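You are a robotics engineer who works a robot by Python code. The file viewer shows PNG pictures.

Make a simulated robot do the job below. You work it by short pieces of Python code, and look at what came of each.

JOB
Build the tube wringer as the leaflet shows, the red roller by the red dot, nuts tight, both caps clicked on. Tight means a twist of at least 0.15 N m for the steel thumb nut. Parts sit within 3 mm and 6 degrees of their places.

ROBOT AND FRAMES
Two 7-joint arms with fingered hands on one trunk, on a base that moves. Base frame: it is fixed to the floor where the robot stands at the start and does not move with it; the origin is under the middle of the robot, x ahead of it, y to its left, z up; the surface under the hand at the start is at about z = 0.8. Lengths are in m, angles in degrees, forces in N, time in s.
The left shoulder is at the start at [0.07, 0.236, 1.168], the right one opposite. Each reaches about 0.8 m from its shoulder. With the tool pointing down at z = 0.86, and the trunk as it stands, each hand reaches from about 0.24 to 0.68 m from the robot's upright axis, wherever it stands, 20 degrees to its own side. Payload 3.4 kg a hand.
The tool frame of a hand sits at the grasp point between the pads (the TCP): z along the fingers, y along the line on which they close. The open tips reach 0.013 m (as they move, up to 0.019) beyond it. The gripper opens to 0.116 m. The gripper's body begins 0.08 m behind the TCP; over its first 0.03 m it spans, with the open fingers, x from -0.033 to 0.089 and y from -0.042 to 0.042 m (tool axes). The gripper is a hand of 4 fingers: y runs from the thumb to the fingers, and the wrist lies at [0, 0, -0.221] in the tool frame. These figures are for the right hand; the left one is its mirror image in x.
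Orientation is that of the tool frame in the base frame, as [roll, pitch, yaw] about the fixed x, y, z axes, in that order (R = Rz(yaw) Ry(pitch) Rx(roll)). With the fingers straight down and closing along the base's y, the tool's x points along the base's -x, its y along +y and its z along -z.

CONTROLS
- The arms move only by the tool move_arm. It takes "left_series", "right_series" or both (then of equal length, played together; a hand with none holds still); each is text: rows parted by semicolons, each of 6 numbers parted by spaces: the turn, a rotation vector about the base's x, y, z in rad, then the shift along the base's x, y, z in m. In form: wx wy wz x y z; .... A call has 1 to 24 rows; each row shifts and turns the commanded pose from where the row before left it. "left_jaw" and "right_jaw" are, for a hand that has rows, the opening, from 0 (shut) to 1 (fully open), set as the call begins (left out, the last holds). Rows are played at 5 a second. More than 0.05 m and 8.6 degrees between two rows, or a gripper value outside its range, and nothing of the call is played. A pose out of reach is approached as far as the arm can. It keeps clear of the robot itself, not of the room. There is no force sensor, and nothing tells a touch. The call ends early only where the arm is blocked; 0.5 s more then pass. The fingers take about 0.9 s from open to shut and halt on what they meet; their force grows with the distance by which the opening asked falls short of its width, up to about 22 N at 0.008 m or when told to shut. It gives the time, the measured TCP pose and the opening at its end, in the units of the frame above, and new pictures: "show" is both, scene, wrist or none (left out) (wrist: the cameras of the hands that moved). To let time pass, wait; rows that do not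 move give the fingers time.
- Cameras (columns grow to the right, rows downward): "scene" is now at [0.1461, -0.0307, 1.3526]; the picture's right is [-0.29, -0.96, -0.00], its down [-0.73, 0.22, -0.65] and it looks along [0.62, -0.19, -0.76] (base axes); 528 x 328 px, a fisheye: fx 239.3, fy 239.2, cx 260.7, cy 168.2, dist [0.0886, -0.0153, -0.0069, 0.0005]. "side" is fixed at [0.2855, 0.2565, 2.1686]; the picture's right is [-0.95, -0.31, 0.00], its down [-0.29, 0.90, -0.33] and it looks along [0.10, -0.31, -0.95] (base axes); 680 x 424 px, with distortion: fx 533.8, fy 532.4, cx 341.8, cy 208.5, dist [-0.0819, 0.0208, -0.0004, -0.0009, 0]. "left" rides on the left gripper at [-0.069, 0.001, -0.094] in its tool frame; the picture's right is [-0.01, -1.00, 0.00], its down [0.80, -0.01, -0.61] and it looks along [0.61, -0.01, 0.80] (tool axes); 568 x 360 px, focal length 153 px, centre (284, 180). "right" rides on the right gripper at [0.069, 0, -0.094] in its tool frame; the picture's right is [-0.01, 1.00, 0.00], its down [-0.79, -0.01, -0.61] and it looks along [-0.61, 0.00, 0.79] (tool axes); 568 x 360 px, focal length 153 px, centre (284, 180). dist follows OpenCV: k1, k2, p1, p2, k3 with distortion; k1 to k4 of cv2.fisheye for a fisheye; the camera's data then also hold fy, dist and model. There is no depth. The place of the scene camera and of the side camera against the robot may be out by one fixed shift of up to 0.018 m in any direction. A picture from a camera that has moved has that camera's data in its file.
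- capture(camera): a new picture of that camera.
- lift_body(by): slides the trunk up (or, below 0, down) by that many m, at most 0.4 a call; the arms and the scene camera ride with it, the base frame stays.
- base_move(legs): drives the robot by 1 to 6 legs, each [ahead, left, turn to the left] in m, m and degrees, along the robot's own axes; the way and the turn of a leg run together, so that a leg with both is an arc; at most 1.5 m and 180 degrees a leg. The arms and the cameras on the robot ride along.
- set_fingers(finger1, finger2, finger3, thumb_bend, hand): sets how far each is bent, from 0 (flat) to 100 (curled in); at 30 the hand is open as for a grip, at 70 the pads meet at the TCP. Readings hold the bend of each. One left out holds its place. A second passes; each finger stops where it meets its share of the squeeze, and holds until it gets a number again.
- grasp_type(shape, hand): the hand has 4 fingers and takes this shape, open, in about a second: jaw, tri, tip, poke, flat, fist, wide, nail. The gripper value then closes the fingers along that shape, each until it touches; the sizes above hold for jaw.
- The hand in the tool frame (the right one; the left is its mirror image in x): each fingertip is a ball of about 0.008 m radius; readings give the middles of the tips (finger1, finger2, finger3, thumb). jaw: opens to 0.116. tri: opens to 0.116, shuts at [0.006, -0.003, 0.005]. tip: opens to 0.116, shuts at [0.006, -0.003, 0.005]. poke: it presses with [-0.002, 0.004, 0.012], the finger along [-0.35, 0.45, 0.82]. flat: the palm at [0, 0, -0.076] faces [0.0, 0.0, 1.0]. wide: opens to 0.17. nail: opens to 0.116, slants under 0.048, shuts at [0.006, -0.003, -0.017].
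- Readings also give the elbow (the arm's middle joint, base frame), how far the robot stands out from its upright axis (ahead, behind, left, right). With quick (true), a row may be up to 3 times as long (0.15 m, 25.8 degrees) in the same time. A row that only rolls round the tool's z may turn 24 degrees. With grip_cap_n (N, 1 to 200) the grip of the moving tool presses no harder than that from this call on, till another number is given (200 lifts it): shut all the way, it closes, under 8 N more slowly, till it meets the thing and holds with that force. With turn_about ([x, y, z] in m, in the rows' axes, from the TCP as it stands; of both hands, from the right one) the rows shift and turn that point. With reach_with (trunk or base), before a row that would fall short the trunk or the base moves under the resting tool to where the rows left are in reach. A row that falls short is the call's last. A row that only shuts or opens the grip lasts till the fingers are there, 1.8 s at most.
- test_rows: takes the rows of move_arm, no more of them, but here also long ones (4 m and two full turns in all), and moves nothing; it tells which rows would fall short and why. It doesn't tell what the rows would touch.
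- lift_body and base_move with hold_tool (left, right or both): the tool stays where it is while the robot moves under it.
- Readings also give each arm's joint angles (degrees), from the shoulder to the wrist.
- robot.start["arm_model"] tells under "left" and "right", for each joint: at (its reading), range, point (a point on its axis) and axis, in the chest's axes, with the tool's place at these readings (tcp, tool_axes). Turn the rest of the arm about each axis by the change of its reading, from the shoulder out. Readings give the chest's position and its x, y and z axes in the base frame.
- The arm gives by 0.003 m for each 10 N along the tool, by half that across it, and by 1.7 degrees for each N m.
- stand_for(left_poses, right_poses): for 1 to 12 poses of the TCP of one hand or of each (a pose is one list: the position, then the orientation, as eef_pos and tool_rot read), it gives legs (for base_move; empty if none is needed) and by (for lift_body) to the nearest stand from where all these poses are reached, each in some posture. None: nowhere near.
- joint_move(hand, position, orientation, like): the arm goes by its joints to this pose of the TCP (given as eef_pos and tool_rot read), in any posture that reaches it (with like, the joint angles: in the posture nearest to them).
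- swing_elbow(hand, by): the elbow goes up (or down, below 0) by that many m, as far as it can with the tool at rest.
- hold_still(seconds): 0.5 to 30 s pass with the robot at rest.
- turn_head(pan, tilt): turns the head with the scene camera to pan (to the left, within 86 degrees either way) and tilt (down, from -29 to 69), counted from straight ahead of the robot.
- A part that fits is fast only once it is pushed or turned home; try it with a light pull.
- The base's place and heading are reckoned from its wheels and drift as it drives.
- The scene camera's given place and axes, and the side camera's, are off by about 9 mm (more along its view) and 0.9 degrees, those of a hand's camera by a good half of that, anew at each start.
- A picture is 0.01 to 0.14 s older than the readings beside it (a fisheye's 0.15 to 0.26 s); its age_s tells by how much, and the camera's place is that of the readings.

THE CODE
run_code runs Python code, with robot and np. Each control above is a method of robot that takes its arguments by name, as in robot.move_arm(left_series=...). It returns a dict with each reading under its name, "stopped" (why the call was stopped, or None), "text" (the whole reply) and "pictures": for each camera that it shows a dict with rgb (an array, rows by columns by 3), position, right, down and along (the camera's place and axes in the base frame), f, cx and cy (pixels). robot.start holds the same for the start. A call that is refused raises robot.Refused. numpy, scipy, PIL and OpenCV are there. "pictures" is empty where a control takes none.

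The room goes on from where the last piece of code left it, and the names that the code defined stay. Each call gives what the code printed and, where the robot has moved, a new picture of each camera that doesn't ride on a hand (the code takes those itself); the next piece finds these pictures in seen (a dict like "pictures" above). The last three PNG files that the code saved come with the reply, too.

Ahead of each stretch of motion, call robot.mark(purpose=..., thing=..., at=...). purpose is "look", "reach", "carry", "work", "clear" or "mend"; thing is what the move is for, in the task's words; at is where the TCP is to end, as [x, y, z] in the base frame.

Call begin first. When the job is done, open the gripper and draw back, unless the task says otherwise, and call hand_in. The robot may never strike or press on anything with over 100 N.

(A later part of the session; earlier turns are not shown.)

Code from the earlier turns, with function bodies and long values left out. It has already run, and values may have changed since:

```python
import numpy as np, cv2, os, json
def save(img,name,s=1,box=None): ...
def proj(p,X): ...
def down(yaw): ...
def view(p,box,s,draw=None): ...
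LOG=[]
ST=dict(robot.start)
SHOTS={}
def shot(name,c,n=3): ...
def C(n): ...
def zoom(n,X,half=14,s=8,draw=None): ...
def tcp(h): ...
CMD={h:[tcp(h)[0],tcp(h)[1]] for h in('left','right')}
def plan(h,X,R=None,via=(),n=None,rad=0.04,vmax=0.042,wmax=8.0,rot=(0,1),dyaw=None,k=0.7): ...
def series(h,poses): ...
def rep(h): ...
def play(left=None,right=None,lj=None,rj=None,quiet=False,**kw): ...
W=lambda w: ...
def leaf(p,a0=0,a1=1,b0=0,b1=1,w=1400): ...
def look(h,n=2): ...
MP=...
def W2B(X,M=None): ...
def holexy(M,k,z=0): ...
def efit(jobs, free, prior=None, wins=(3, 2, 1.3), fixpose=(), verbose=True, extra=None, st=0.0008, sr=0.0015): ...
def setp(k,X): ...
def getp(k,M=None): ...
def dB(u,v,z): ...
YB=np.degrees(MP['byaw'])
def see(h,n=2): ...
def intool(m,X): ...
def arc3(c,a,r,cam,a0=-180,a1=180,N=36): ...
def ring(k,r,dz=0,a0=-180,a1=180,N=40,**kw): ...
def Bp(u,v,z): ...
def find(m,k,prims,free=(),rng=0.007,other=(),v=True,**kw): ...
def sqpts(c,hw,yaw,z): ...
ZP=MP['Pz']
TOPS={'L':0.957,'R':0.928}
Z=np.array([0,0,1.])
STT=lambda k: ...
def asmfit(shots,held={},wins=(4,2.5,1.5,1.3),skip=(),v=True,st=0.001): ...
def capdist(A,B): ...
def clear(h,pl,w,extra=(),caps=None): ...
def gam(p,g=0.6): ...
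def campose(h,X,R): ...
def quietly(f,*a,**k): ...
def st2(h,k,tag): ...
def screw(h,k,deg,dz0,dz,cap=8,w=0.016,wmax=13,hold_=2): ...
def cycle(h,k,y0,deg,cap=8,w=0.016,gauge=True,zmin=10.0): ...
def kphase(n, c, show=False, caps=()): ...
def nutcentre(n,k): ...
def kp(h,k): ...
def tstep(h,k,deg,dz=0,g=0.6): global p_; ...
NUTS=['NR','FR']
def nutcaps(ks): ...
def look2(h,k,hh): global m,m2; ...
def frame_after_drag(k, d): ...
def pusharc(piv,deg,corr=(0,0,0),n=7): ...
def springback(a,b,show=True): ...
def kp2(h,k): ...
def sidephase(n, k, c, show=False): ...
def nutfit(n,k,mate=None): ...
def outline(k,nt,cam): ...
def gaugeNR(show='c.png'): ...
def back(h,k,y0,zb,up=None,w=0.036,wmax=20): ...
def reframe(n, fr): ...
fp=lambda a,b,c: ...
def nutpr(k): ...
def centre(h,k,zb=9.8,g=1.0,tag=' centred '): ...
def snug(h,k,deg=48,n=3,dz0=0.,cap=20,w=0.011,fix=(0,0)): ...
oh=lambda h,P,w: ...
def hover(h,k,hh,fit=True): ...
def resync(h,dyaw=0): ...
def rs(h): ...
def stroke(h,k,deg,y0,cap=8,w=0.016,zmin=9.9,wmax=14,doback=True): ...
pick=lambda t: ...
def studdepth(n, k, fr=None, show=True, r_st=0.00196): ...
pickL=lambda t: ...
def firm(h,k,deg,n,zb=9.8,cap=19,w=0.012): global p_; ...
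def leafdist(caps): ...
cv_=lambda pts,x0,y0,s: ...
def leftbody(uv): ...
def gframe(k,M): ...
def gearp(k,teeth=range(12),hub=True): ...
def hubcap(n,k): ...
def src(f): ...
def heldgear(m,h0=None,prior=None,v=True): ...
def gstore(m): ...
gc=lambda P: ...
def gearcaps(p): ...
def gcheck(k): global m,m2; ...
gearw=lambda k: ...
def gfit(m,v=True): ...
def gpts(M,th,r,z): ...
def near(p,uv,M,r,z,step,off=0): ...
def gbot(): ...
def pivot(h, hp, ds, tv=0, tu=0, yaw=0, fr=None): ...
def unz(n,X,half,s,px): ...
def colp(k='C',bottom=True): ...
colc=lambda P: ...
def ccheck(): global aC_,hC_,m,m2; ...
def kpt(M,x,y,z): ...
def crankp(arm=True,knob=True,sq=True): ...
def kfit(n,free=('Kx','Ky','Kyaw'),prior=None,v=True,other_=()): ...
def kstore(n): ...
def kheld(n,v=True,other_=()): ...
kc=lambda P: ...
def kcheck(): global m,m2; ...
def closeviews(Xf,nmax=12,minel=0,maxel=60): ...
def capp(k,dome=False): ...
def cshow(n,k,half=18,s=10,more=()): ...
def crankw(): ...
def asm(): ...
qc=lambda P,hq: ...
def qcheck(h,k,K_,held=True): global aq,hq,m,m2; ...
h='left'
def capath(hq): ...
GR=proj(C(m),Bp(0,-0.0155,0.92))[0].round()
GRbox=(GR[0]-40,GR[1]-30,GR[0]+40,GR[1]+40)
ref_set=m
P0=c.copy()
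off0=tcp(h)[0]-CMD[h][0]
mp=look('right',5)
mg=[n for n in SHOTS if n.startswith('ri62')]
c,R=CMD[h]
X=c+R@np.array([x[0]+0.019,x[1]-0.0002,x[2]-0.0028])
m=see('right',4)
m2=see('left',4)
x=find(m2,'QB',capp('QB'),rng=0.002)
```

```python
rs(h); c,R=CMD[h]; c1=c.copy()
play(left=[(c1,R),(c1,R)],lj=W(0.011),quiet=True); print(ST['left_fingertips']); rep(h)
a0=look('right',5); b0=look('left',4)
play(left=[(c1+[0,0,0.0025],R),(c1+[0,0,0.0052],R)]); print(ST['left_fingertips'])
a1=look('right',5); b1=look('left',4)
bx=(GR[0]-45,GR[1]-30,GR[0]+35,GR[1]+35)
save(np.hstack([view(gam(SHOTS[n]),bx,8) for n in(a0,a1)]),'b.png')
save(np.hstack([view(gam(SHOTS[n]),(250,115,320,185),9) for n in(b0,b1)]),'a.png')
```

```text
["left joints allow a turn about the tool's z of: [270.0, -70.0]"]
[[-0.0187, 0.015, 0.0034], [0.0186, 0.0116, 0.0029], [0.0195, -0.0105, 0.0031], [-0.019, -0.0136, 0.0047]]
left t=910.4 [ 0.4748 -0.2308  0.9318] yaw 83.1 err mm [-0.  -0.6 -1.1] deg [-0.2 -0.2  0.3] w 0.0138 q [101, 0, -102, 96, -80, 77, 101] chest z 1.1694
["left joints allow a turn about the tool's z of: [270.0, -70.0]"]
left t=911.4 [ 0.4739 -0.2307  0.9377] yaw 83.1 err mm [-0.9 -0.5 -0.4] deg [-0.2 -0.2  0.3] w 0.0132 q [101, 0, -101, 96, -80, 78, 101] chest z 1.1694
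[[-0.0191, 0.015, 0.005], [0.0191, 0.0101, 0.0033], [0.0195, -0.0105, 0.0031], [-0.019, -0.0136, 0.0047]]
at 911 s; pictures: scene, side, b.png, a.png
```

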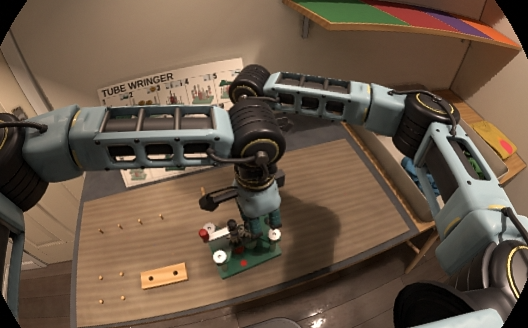

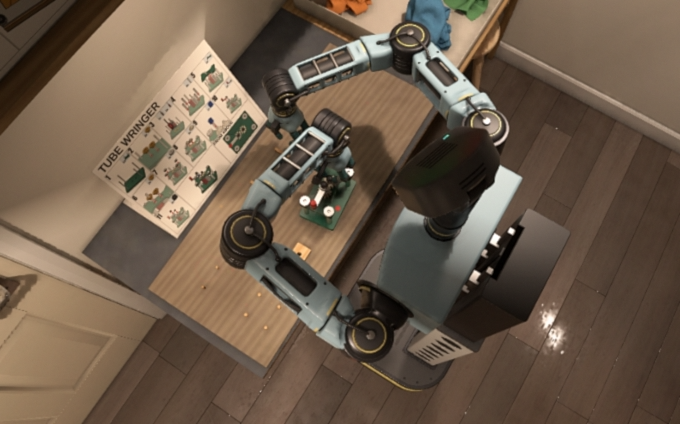

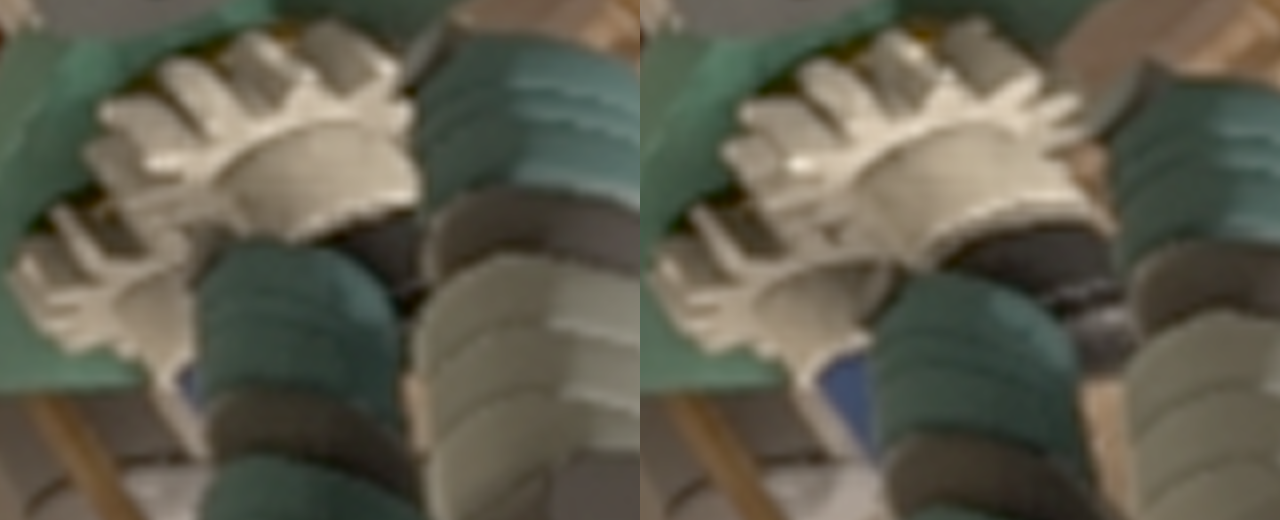

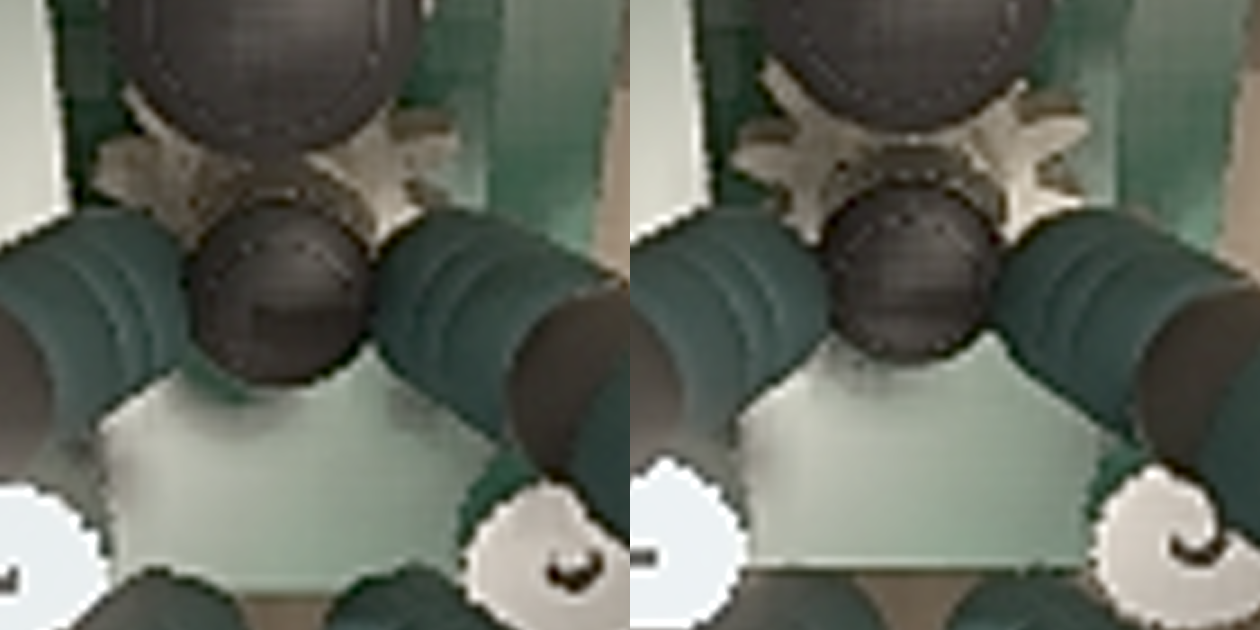

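```python
c,R=CMD[h]
robot.mark(purpose='clear',thing='cap',at=(c+[0,0,0.016]).tolist())
play(left=[(c,R),(c,R),(c+[0,0,0.004],R),(c+[0,0,0.014],R)],lj=W(0.024))
a2=look('right',6)
bx=(GR[0]-20,GR[1]-15,GR[0]+30,GR[1]+25)
row1=np.hstack([view(gam(SHOTS[n]),bx,9) for n in(ref_set,'ri640_',a2)]); row2=np.hstack([view(gam(SHOTS[n]),bx,9) for n in(a0,a1,'ri624_')])
save(np.vstack([row1,row2]),'b.png')
print([(n,SHOTS[n]['st']['time']) for n in SHOTS if n.startswith('ri') and n[2:5].isdigit() and int(n[2:5])>620])
```

```text
["left joints allow a turn about the tool's z of: [270.0, -90.0]"]
left t=913.5 [ 0.474  -0.2291  0.9523] yaw 83.1 err mm [-0.8  1.1  0.2] deg [-0.2 -0.2  0.3] w 0.0248 q [103, 1, -100, 96, -79, 79, 100] chest z 1.1694
[('ri622_', 887.5), ('ri624_', 892.9), ('ri628_', 900.2), ('ri630_', 901.8), ('ri632_', 902.4), ('ri634_', 904.2), ('ri636_', 905.8), ('ri637_', 906.3), ('ri639_', 907.3), ('ri640_', 909.4), ('ri642_', 910.4), ('ri644_', 911.4), ('ri646_', 913.5)]
at 914 s; pictures: scene, side, b.png
```

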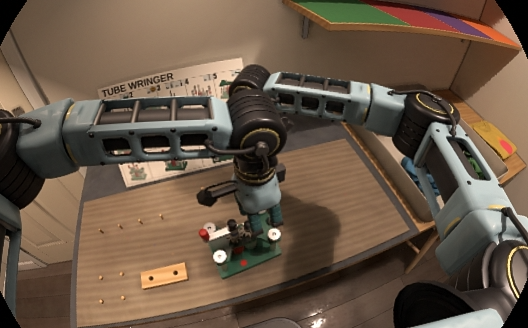

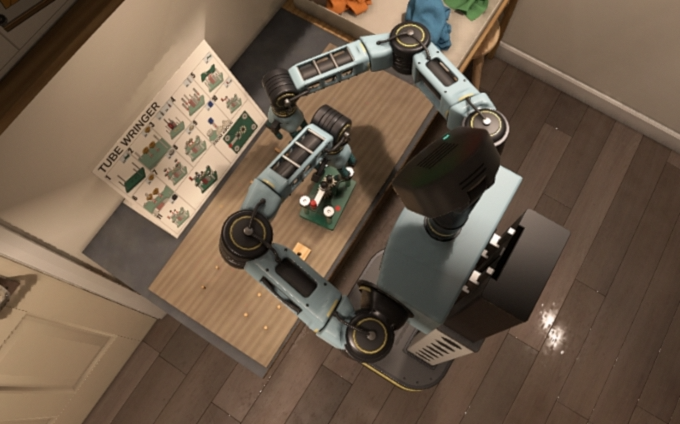

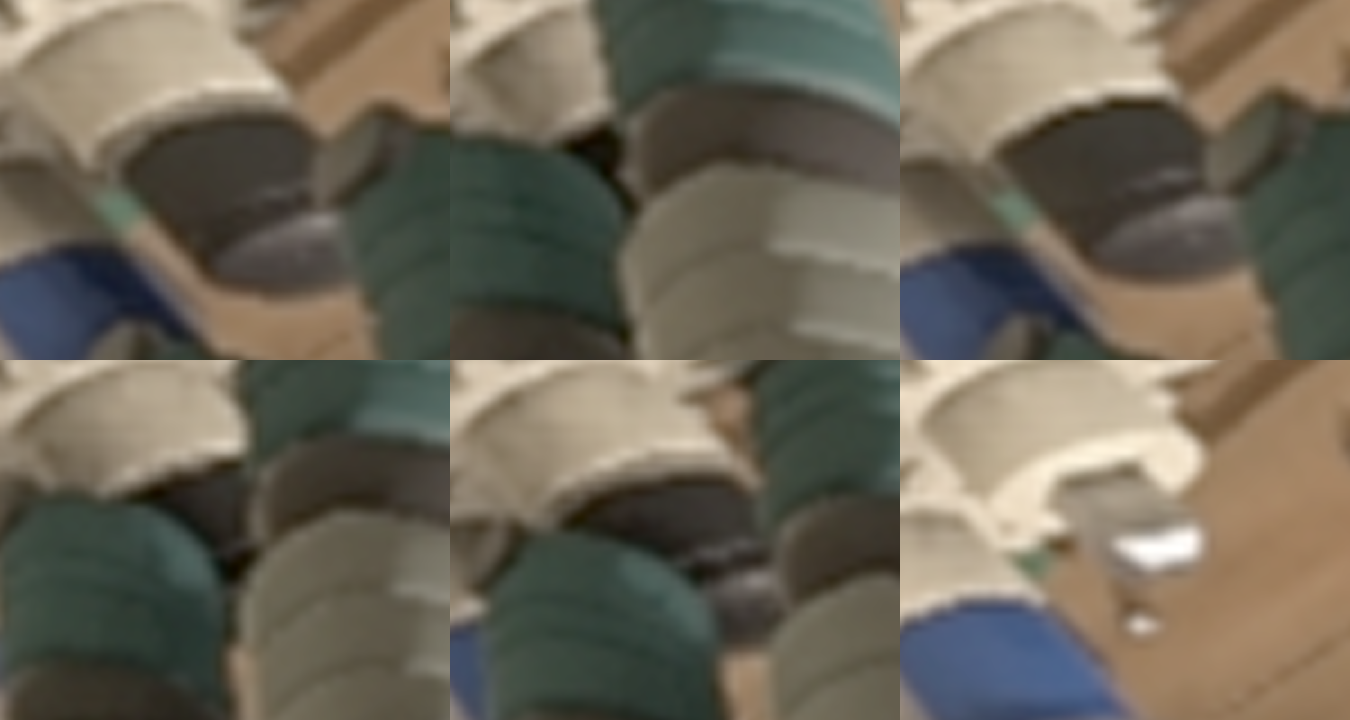

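```python
rs('left'); c,R=CMD['left']
XE=np.array([0.530,-0.015,0.925]); RE=down(8)
pl=plan('left',XE,RE,via=[c+[0,0,0.055],np.r_[(c+dB(25,150,0))[:2],1.0]],rad=0.035,rot=(0.12,1.0),k=0.5)
print(len(pl),clear('left',pl,0.06),[round(capdist(oh('left',P,0.06),oh('right',CMD['right'],0.022))*1000) for P in pl])
tx=robot.test_rows(left_series=series('left',pl))['text']; print(tx[:30])
q=campose('left',XE,RE); print(proj(q,Bp(0,0.0155,0.96)),proj(q,Bp(0,-0.0155,0.93)))
if tx.startswith('every') and min(clear('left',pl,0.06))>8:
    robot.mark(purpose='clear',thing='tube wringer',at=XE.tolist())
    play(left=pl,lj=W(0.06))
    m2=see('left',6); m=see('right',6); asmfit([m,m2],wins=(5,3,2,1.3))
    save(gam(C(m2))['rgb'],'a.png',5,box=(330,60,568,290)); save(gam(C(m))['rgb'],'b.png',5,box=(340,115,568,345))
```

```text
14 [32, 36, 38, 36, 34, 24, 28, 36, 29, 27, 32, 39, 44, 50] [55, 55, 57, 62, 71, 84, 100, 118, 136, 154, 169, 180, 189, 195]
every row is in reach
left fin
[[450.1491 257.161 ]] [[448.5403 233.3186]]
["left joints allow a turn about the tool's z of: [180.0, -160.0]"]
left t=917.8 [ 0.5306 -0.0137  0.9274] yaw 7.9 err mm [0.6 1.3 2.4] deg [-0.2  0.3 -0.1] w 0.0596 q [97, 49, -101, 129, -90, 82, 11] chest z 1.1698
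bx=477.61(0.77) by=-195.29(0.82) byaw=-6.97(0.20)
ri648_ pert [ 0.23 -0.31 -0.72] [-0.04 -0.04  0.01] sd [0.76 0.8  0.37] pw:18/0.16 pb:20/0.66 psh:6/0.15 eu1:16/0.09 eu-1:18/0.07 ev-1:29/0.15
le647_ pert [-0.17  0.31  0.35] [ 0.01 -0.03 -0.02] sd [0.76 0.81 0.49] pw:25/0.15 pb:7/0.07 psh:14/0.43 eu1:57/0.17 ev1:4/0.21 ev-1:14/0.16
frame: shift [ 1.1 -4.2] turn 7.4
at 918 s; pictures: scene, side, a.png, b.png
```

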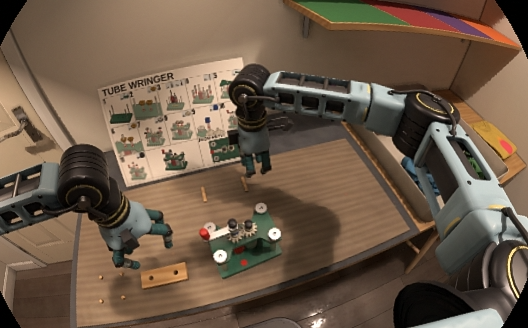

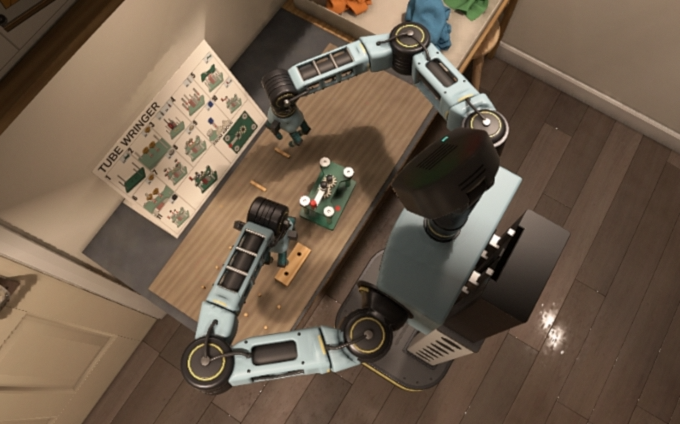

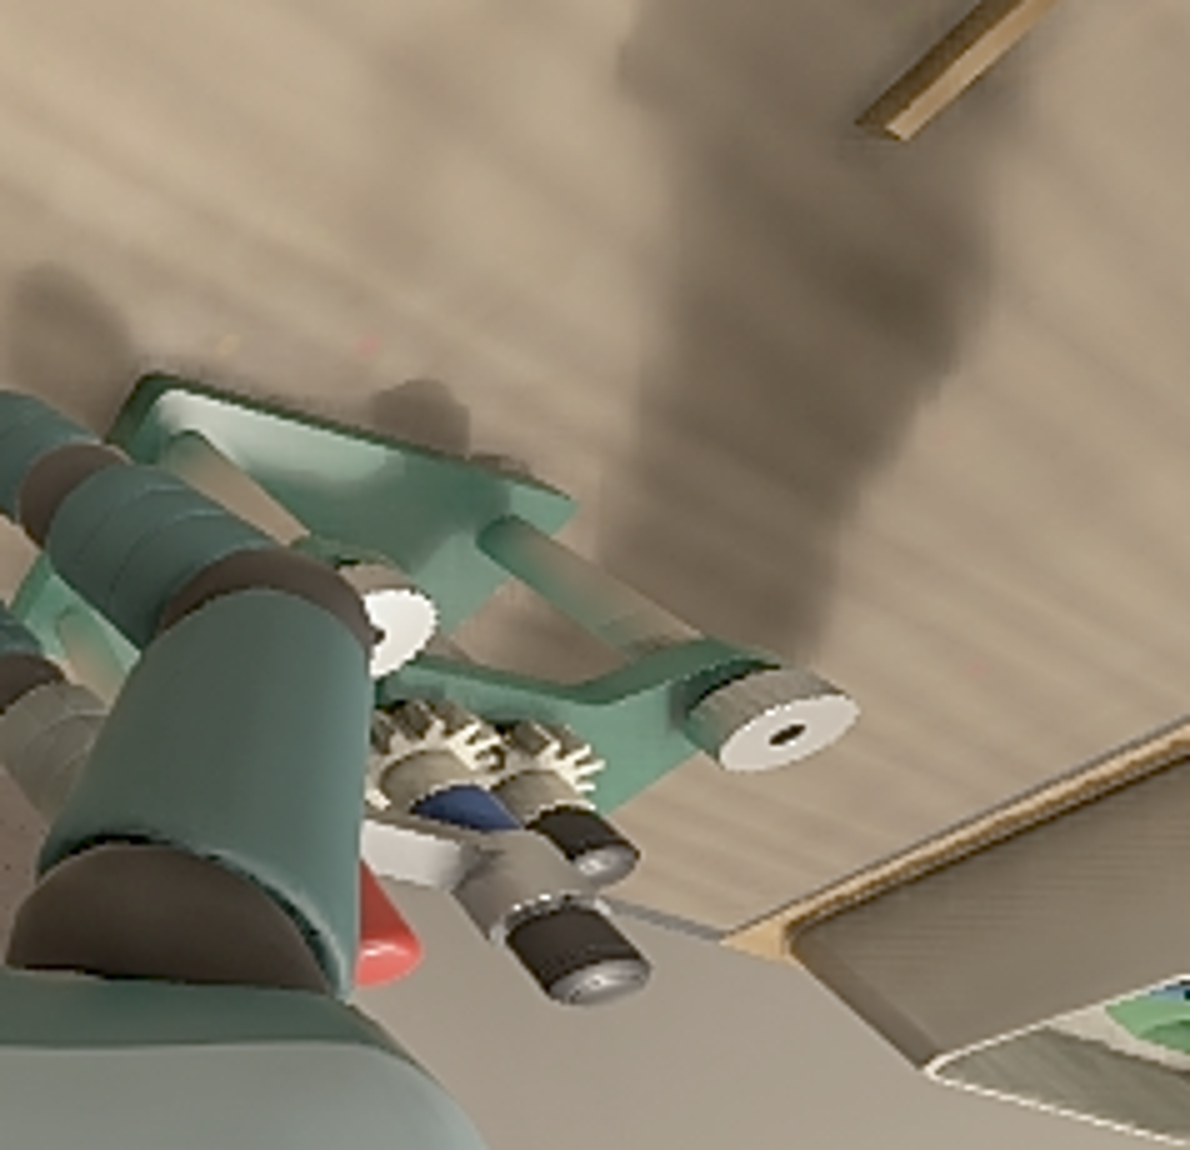

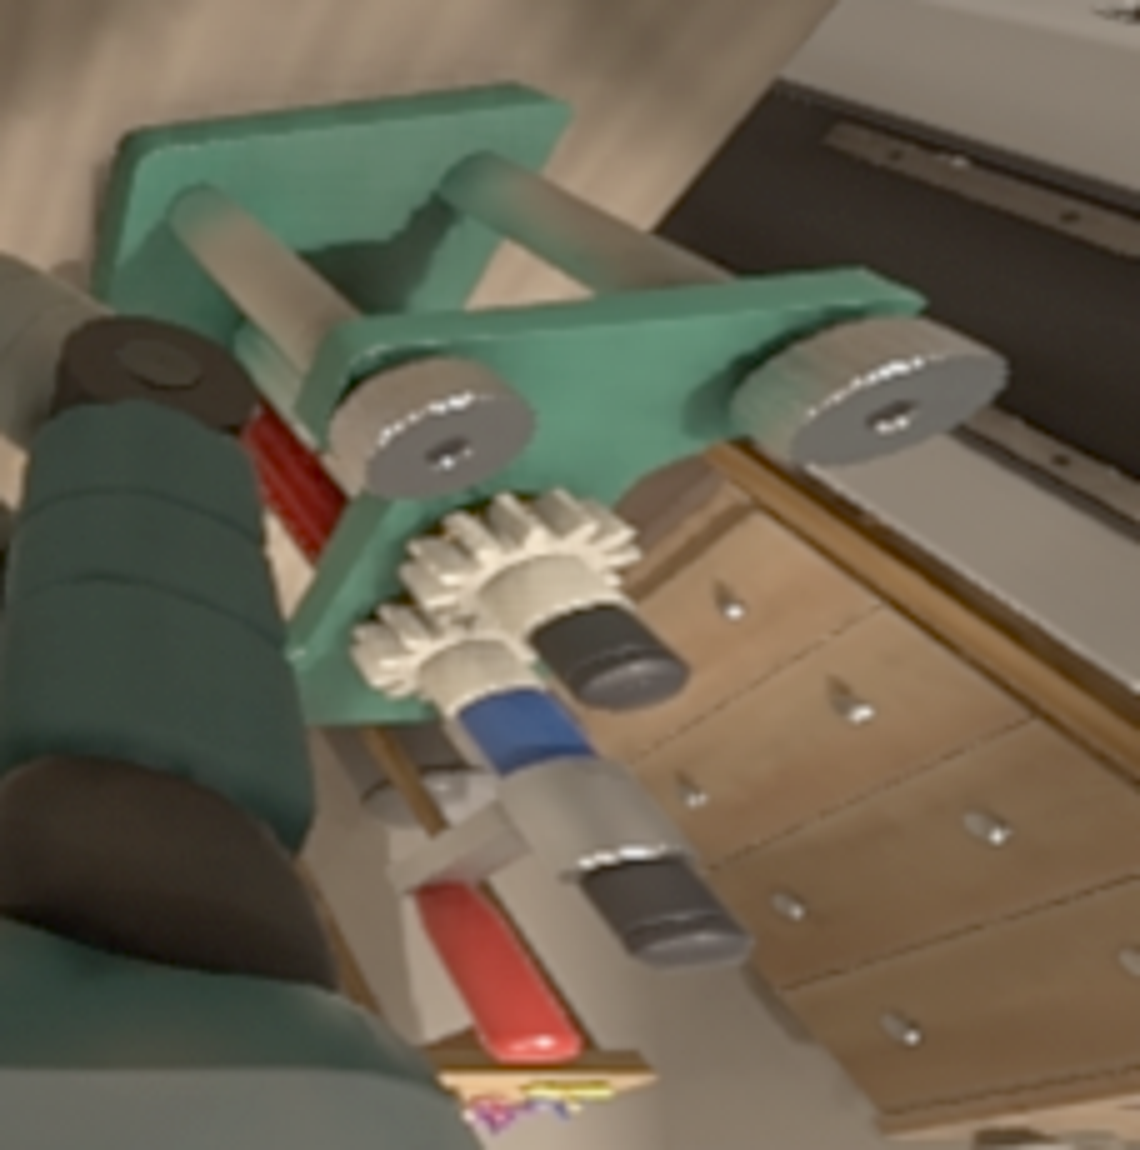

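```python
setp('QA',np.r_[holexy(MP,'L')[:2],0.9593]); setp('QB',np.r_[holexy(MP,'R')[:2],0.9298])
for k in('QA','QB'): MP[k+'tx']=MP[k+'ty']=0
def capside(k): return [ring(k,'qr',dz='qh',a0=115,a1=245,N=18,feat='Y',sig=0.4)]+capp(k)[2:]
efit({n:(capside('QA')+capside('QB'),) for n in(m,m2)},['QAx','QAy','QAz','QBx','QBy','QBz'],wins=(2.5,1.5,1.2),fixpose=[m,m2])
for k,s_ in(('QA','L'),('QB','R')): print(k,'bottom rel tip',((W2B(getp(k))-W2B(np.r_[holexy(MP,s_)[:2],TOPS[s_]]))*1000-[0,0,10.2]).round(2))
# bare tips, seen from the very same right-camera pose and the earlier left one
def over(n,X,half,s,k,sq):
    c=C(n)['position']; P=holexy(MP,k)
    dr=[(sqpts(P,0.0015,np.radians(YB+sq),TOPS[k]),(0,255,0)),(arc3(np.r_[P[:2],TOPS[k]-0.0085],Z,0.010 if k=='L' else 0.009,c,100,260,16),(255,0,0)),(arc3(np.r_[P[:2],TOPS[k]-0.008],Z,0.008,c,100,260,16),(0,255,255))]
    return zoom(gam(C(n)),X,half,s,dr)
XL=np.r_[holexy(MP,'L')[:2],0.953]; XR=np.r_[holexy(MP,'R')[:2],0.924]
A=np.hstack([over(m,XL,20,11,'L',-2),over(m,XR,20,11,'R',22),over('ri624_',XR,20,11,'R',22)])
B=np.hstack([over(m2,XL,20,11,'L',-2),over(m2,XR,20,11,'R',22),over('le599_',XL,27.5,8,'L',-2)[:440,:440]])
save(np.vstack([A,B[:, :A.shape[1]]]),'a.png')
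shot('sc_e','scene',6); shot('si_e','side',6)
save(np.hstack([zoom(gam(C('sc_e')),Bp(0,0.005,0.9),50,6),zoom(gam(C('si_e')),Bp(0,0.005,0.9),42,7.15)[:600,:600]]),'b.png')
save(leaf(C('sc_e'),0,1,0,1,1200),'c.png')
```

```text
QAx=479.52(0.20) QAy=-180.52(0.20) QAz=959.12(0.08) QBx=475.73(0.19) QBy=-211.09(0.23) QBz=930.06(0.13)
ri648_  QA_oqr:16/0.22 QAs:2/0.07 QB_oqr:18/0.13 QBs:16/0.29
le647_  QA_oqr:18/0.09 QAs:5/0.04 QB_oqr:14/0.31 QBs:9/0.30
QA bottom rel tip [ 0.1  -0.65 -8.08]
QB bottom rel tip [ 0.05 -0.36 -8.14]
Traceback (most recent call last):
  File "code396", line 14, in <module>
    save(np.vstack([A,B[:, :A.shape[1]]]),'a.png')
         ~~~~~~~~~^^^^^^^^^^^^^^^^^^^^^^^
ValueError: all the input array dimensions except for the concatenation axis must match exactly, but along dimension 1, the array at index 0 has size 1320 and the array at index 1 has size 1312
at 918 s; pictures: none, as the robot has not moved
```

```python
shot('sc_e','scene',6); shot('si_e','side',6)
save(np.hstack([zoom(gam(C('sc_e')),Bp(0,0.005,0.9),50,6),zoom(gam(C('si_e')),Bp(0,0.005,0.9),50,6)]),'b.png')
save(leaf(C('sc_e'),0,1,0,1,1200),'c.png')
setp('K',np.r_[holexy(MP,'L')[:2],0.9482]); MP.update(Kyaw=np.radians(YB+89.5),Ktx=0,Kty=0)
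pr_=crankp(arm=False,sq=False)
efit({m:(pr_[1:],),'le615_':(pr_[1:],),m2:(pr_[1:2],)},['Kyaw','Kz'],prior=dict(Kyaw=0.1,Kz=0.002),wins=(4,2.5,1.5),fixpose=[m,m2,'le615_'])
print('crank rel frame',np.degrees(MP['Kyaw'])-YB)
out=[]
for k in NUTS:
    setp('N'+k,np.r_[STT(k)[:2],ZP+0.0128]); MP['N'+k+'tx']=MP['N'+k+'ty']=0
dr=lambda n:[(arc3(getp('N'+k),Z,0.0125,C(n)['position']),(0,255,255)) for k in NUTS]+[(pr.fn(MP,C(n)['position']),(255,255,0)) for pr in pr_]
save(view(gam(C(m)),(370,160,560,340),6,dr(m)),'a.png')
```

```text
Kyaw=81.88(0.15) Kz=948.20(2.00)
ri648_  
le615_  knobside:17/0.25
le647_  
crank rel frame 88.85079779304704
at 918 s; pictures: b.png, c.png, a.png
```

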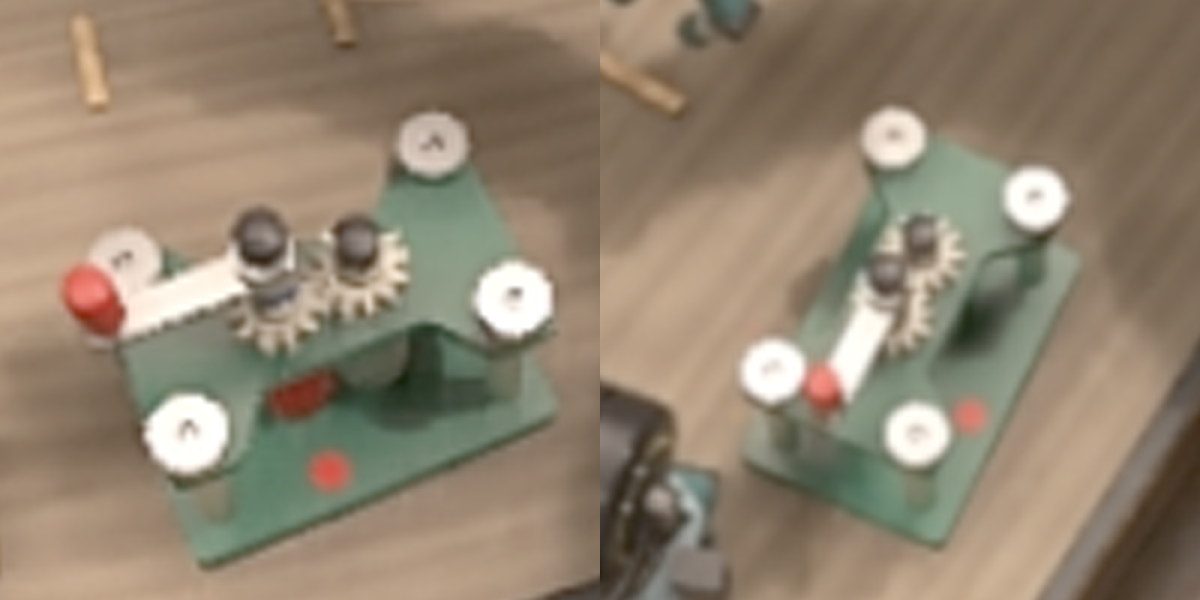

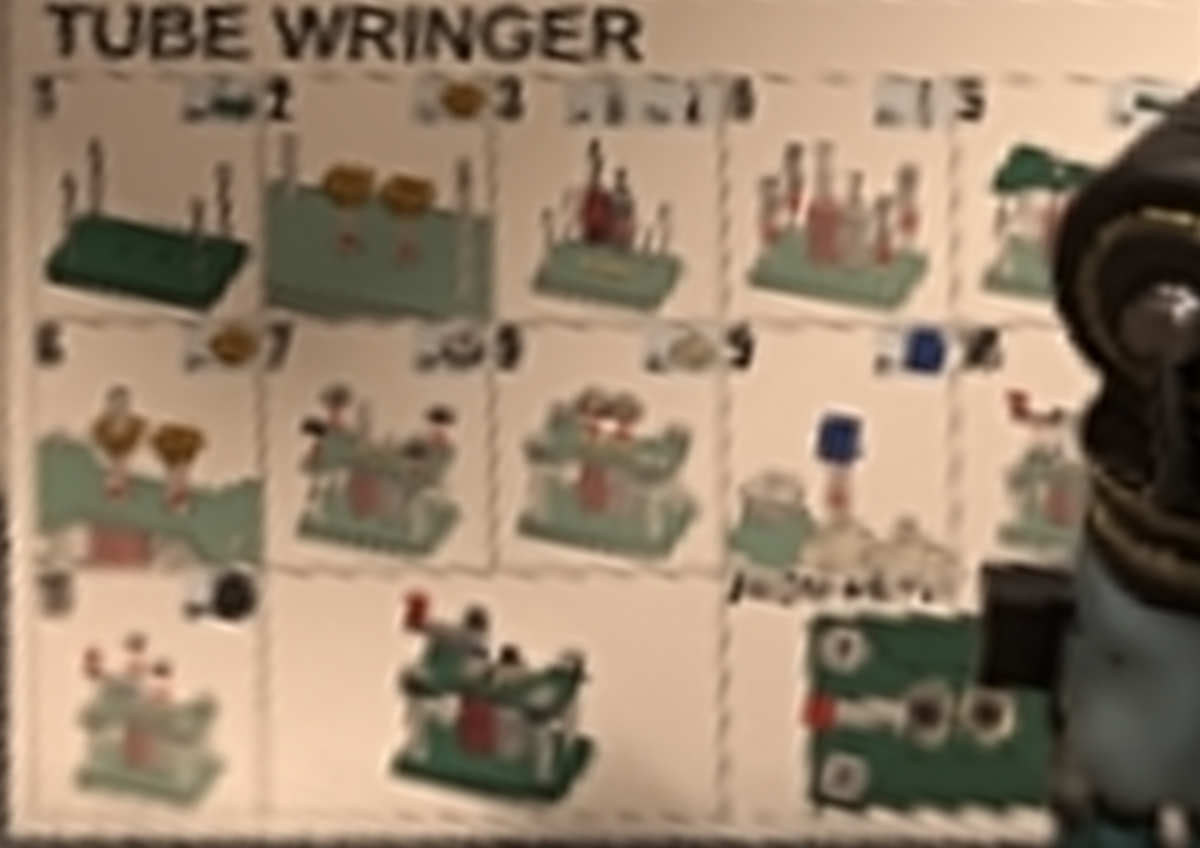

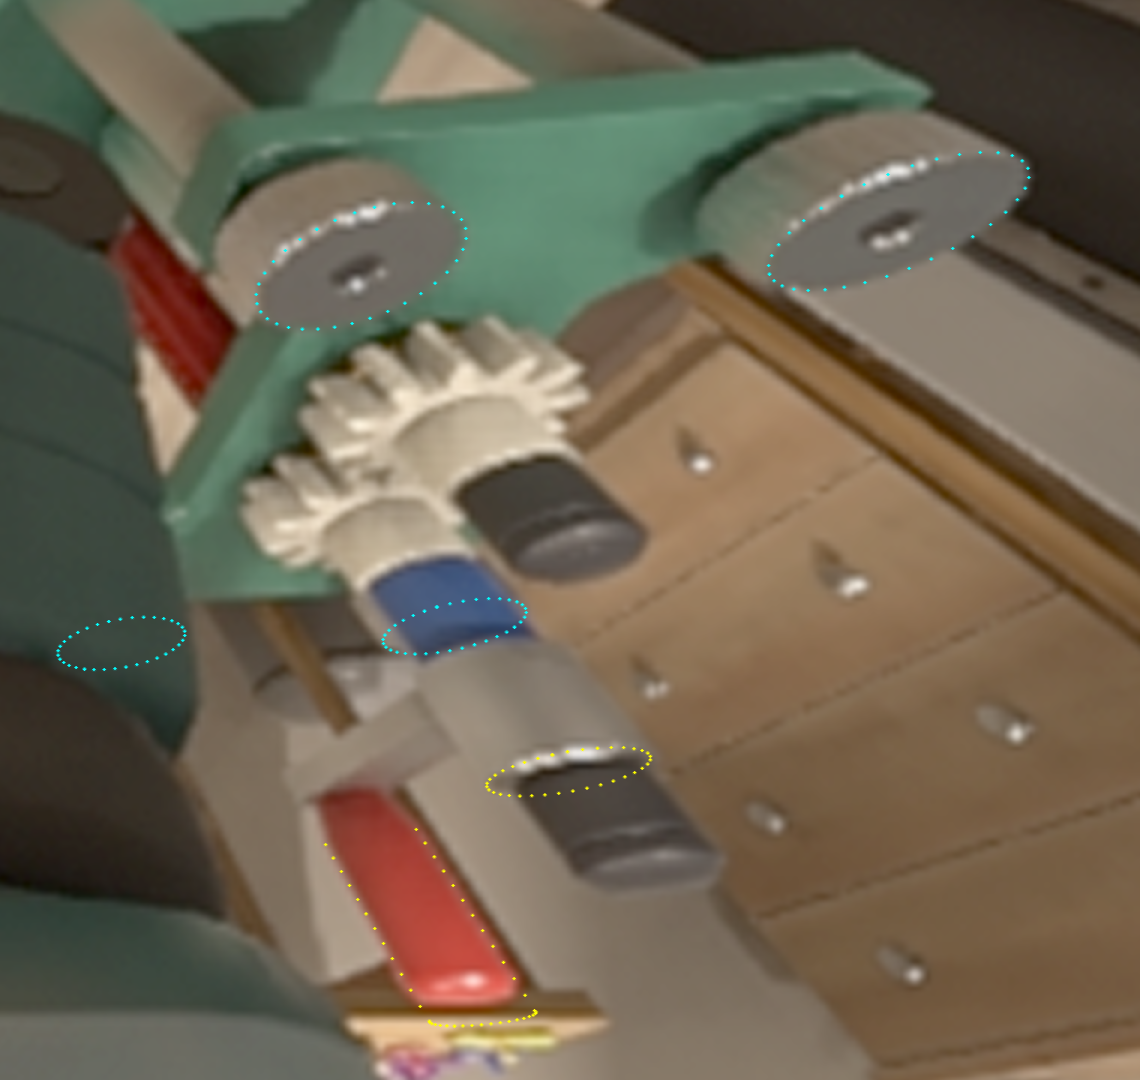

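```python
import re
cap_={'left':None,'right':None}; jaw_={'left':None,'right':None}
for a,t in LOG:
    tt=float(re.search(r'time: ([\d.]+)',t).group(1))
    for hh in('left','right'):
        if hh+'_series' in a:
            if 'grip_cap_n' in a: cap_[hh]=a['grip_cap_n']
            if hh+'_jaw' in a: jaw_[hh]=a[hh+'_jaw']
            rows=np.array([[float(v) for v in r_.split()] for r_ in a[hh+'_series'].split(';') if r_.strip()])
            yaw_=np.degrees(rows[:,2].sum())
            if 400<tt<814 and cap_[hh] and cap_[hh]>=14 and jaw_[hh]*116<22 and yaw_<-8:
                pos=np.array(eval(re.search(hh+r'_eef_pos: (\[.*?\])',t).group(1))); w=float(re.search(hh+r'_gripper_width: ([\d.]+)',t).group(1))
                k=min(NUTS,key=lambda k:np.linalg.norm(STT(k)[:2]-pos[:2]))
                print('%.0f'%tt,hh,k,'cap',cap_[hh],'ask %.0f'%(jaw_[hh]*116),'turn %.0f in %d rows'%(yaw_,len(rows)),'z %.4f'%pos[2],'w %.1f'%(w*1000))
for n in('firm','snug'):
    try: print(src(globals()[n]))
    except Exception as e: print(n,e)
```

```text
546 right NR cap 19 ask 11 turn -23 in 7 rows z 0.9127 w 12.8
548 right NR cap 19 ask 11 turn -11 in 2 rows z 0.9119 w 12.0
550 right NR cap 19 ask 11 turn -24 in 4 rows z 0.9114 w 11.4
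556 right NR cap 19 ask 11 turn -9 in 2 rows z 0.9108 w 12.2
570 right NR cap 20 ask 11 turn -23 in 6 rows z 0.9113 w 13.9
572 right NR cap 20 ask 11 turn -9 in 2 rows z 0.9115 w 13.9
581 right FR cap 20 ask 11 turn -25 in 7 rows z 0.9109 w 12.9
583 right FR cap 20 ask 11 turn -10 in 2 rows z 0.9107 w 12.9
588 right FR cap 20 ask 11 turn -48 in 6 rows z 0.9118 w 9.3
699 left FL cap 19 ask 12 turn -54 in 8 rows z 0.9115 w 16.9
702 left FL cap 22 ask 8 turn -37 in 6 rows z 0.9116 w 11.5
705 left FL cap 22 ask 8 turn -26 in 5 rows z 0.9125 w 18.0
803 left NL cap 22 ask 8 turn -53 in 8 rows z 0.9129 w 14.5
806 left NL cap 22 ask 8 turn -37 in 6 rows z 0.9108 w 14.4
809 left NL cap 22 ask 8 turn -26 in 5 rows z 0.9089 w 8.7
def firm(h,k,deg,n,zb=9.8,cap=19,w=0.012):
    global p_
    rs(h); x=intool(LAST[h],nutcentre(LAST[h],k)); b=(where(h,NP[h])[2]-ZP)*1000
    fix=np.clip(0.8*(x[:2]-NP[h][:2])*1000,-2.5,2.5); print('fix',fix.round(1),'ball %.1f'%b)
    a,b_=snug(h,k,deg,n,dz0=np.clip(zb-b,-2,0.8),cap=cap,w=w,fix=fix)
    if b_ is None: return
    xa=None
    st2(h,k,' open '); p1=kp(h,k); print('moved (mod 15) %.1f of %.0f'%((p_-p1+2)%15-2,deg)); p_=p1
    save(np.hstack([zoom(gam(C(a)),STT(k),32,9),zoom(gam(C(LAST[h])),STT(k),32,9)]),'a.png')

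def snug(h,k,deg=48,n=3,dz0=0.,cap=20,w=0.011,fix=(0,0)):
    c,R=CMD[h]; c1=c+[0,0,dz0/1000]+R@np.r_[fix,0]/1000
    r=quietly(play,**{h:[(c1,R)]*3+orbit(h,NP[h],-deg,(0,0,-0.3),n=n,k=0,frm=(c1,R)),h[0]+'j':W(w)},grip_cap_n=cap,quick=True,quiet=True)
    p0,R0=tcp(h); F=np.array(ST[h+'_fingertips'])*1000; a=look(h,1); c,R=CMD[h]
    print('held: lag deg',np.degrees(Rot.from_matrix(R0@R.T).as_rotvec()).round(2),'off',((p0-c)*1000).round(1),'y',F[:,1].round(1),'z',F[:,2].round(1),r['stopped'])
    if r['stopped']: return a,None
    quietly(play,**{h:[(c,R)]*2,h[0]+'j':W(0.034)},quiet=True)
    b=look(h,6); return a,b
at 918 s; pictures: none, as the robot has not moved
```

```python
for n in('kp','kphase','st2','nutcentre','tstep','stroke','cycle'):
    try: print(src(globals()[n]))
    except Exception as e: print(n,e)
cap_={'left':None,'right':None}; jaw_={'left':None,'right':None}
for a,t in LOG:
    tt=float(re.search(r'time: ([\d.]+)',t).group(1))
    for hh in('left','right'):
        if hh+'_series' in a:
            if 'grip_cap_n' in a: cap_[hh]=a['grip_cap_n']
            if hh+'_jaw' in a: jaw_[hh]=a[hh+'_jaw']
            rows=np.array([[float(v) for v in r_.split()] for r_ in a[hh+'_series'].split(';') if r_.strip()])
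            if hh=='right' and 535<tt<600:
                pos=np.array(eval(re.search(hh+r'_eef_pos: (\[.*?\])',t).group(1))); w=float(re.search(hh+r'_gripper_width: ([\d.]+)',t).group(1))
                rot=eval(re.search(hh+r'_tool_rot: (\[.*?\])',t).group(1)); F=np.array(eval(re.search(hh+r'_fingertips: (\[\[.*?\]\])',t).group(1)))*1000
                print('%.1f'%tt,'cap',cap_[hh],'ask %.0f'%(jaw_[hh]*116),np.degrees(rows[:,2]).round(0).astype(int).tolist(),pos,rot,'w %.1f'%(w*1000),F[:,1].round(0))
```

```text
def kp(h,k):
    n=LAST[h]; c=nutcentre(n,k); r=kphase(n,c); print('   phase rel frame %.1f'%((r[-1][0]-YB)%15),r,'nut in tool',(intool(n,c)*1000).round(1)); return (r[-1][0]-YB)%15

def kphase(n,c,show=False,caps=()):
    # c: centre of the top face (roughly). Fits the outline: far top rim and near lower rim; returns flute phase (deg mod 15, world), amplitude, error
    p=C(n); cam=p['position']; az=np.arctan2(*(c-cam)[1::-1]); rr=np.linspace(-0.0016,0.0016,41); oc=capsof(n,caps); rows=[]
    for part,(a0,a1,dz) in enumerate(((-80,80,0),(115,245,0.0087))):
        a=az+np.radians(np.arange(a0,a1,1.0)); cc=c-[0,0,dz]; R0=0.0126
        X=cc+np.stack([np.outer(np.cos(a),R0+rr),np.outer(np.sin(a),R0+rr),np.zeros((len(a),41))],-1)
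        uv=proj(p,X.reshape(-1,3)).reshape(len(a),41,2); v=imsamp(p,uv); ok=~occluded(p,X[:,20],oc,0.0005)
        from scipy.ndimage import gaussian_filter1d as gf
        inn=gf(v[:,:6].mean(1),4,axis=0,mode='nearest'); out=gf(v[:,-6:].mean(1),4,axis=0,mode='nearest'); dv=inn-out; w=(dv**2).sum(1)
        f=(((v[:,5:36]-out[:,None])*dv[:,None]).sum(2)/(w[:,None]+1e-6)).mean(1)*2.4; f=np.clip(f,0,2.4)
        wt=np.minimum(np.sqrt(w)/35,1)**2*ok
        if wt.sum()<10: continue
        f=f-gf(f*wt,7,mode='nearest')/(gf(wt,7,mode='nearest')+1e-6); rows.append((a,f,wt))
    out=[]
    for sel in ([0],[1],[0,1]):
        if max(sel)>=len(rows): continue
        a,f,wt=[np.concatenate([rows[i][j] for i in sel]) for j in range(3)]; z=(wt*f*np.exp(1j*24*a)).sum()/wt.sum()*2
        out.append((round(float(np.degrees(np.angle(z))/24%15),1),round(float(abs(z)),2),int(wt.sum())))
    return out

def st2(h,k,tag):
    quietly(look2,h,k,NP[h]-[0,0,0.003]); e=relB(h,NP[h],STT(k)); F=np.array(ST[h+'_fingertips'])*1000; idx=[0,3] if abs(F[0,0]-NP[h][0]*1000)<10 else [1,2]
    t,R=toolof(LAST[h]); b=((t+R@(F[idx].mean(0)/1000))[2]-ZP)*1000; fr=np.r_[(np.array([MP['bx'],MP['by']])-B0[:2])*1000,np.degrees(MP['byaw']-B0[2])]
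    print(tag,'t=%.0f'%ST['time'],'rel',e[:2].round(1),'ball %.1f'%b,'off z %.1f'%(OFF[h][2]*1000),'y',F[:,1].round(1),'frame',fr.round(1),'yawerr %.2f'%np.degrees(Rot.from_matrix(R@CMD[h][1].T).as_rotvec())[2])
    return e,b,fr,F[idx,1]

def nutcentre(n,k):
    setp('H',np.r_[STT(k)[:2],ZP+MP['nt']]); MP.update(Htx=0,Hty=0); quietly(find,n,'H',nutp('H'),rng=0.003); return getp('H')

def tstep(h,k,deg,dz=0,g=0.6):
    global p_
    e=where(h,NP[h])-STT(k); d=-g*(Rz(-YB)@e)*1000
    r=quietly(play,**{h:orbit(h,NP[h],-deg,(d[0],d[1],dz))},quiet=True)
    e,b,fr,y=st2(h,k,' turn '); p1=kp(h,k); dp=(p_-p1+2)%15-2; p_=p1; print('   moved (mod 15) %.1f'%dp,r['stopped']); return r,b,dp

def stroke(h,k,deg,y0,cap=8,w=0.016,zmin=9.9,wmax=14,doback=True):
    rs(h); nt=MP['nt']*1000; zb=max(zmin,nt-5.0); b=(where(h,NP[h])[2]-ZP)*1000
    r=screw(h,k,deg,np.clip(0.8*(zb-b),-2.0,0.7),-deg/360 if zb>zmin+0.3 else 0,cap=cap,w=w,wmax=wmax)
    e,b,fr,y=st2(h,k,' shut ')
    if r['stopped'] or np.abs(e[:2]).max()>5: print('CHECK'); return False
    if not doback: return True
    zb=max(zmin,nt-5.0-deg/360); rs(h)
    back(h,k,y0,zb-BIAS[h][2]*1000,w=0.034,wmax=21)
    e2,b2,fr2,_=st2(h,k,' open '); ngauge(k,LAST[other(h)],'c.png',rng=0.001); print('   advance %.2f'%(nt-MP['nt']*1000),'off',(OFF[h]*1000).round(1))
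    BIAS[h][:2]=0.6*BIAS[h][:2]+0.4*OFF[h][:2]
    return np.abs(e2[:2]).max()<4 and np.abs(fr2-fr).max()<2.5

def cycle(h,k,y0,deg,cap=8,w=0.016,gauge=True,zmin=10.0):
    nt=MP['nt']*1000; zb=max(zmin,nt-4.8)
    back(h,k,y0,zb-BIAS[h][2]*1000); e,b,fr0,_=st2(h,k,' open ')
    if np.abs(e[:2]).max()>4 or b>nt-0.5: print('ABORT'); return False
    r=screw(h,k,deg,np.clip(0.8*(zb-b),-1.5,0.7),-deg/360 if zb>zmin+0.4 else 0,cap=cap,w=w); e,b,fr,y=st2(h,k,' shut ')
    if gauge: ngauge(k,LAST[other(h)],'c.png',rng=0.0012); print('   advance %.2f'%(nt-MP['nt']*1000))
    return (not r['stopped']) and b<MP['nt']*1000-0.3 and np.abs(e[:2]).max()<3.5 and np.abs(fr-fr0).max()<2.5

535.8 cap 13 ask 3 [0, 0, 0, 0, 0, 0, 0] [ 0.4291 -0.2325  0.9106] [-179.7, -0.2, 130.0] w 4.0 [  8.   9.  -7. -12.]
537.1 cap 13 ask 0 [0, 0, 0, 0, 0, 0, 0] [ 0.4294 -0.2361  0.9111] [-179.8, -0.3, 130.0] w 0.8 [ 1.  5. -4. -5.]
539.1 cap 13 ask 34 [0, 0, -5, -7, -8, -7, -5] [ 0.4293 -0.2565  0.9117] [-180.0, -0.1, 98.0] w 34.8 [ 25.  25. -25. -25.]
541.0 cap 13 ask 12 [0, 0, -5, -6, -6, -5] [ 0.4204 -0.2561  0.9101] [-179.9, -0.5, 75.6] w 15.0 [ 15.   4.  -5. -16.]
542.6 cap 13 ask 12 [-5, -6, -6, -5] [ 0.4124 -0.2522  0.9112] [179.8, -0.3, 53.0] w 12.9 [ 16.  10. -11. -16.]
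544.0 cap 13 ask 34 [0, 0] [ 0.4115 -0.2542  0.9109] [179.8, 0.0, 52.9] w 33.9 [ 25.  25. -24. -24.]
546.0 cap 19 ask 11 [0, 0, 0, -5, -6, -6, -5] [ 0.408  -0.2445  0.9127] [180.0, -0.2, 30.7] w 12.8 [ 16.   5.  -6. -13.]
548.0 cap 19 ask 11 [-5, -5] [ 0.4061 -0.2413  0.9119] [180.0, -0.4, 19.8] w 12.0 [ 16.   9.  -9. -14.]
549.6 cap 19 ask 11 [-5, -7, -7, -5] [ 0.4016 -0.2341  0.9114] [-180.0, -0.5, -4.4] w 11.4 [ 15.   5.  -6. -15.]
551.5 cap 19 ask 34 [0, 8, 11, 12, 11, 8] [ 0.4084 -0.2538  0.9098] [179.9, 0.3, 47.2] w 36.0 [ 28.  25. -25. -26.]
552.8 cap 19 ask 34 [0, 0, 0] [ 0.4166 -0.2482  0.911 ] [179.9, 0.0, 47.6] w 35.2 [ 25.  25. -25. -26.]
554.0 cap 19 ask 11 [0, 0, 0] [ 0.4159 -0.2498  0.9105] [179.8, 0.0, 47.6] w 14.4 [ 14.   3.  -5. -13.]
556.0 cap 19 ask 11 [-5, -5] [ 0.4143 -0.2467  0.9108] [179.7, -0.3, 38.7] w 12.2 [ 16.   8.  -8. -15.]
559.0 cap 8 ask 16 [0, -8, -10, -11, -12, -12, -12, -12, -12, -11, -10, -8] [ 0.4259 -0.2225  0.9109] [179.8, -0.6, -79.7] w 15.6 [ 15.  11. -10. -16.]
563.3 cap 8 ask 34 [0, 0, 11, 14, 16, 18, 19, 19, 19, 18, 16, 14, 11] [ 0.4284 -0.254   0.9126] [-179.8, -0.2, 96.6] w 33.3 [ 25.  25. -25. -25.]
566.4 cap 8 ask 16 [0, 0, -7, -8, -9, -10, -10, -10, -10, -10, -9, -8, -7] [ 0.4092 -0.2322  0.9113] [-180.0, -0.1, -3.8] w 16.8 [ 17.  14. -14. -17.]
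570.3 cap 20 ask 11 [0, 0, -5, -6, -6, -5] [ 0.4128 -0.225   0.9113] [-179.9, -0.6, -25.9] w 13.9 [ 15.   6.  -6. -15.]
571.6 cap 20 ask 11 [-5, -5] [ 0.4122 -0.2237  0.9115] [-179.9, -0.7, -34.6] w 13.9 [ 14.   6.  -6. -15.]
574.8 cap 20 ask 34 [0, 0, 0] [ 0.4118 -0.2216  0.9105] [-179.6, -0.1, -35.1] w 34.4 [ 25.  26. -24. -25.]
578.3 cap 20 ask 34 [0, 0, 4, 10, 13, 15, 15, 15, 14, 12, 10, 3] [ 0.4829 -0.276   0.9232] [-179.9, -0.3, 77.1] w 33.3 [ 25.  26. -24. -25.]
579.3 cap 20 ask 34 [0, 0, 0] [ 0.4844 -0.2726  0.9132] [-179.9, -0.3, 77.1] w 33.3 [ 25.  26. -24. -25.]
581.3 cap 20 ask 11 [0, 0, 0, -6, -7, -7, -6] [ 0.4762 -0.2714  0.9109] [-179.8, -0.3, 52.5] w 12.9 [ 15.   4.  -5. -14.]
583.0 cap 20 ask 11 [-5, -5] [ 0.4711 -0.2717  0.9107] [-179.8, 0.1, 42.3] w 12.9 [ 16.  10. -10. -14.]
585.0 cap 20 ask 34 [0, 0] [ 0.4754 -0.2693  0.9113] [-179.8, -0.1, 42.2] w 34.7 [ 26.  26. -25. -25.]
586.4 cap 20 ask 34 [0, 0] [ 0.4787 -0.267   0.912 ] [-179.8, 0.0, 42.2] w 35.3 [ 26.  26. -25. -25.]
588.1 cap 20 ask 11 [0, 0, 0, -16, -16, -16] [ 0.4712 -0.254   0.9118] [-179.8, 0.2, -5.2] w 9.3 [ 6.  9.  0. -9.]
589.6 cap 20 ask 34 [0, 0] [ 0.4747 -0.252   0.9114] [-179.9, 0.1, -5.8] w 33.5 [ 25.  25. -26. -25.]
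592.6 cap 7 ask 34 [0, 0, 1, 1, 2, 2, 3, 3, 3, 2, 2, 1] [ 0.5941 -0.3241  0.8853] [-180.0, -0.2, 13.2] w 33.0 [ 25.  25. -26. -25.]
at 918 s; pictures: none, as the robot has not moved
```

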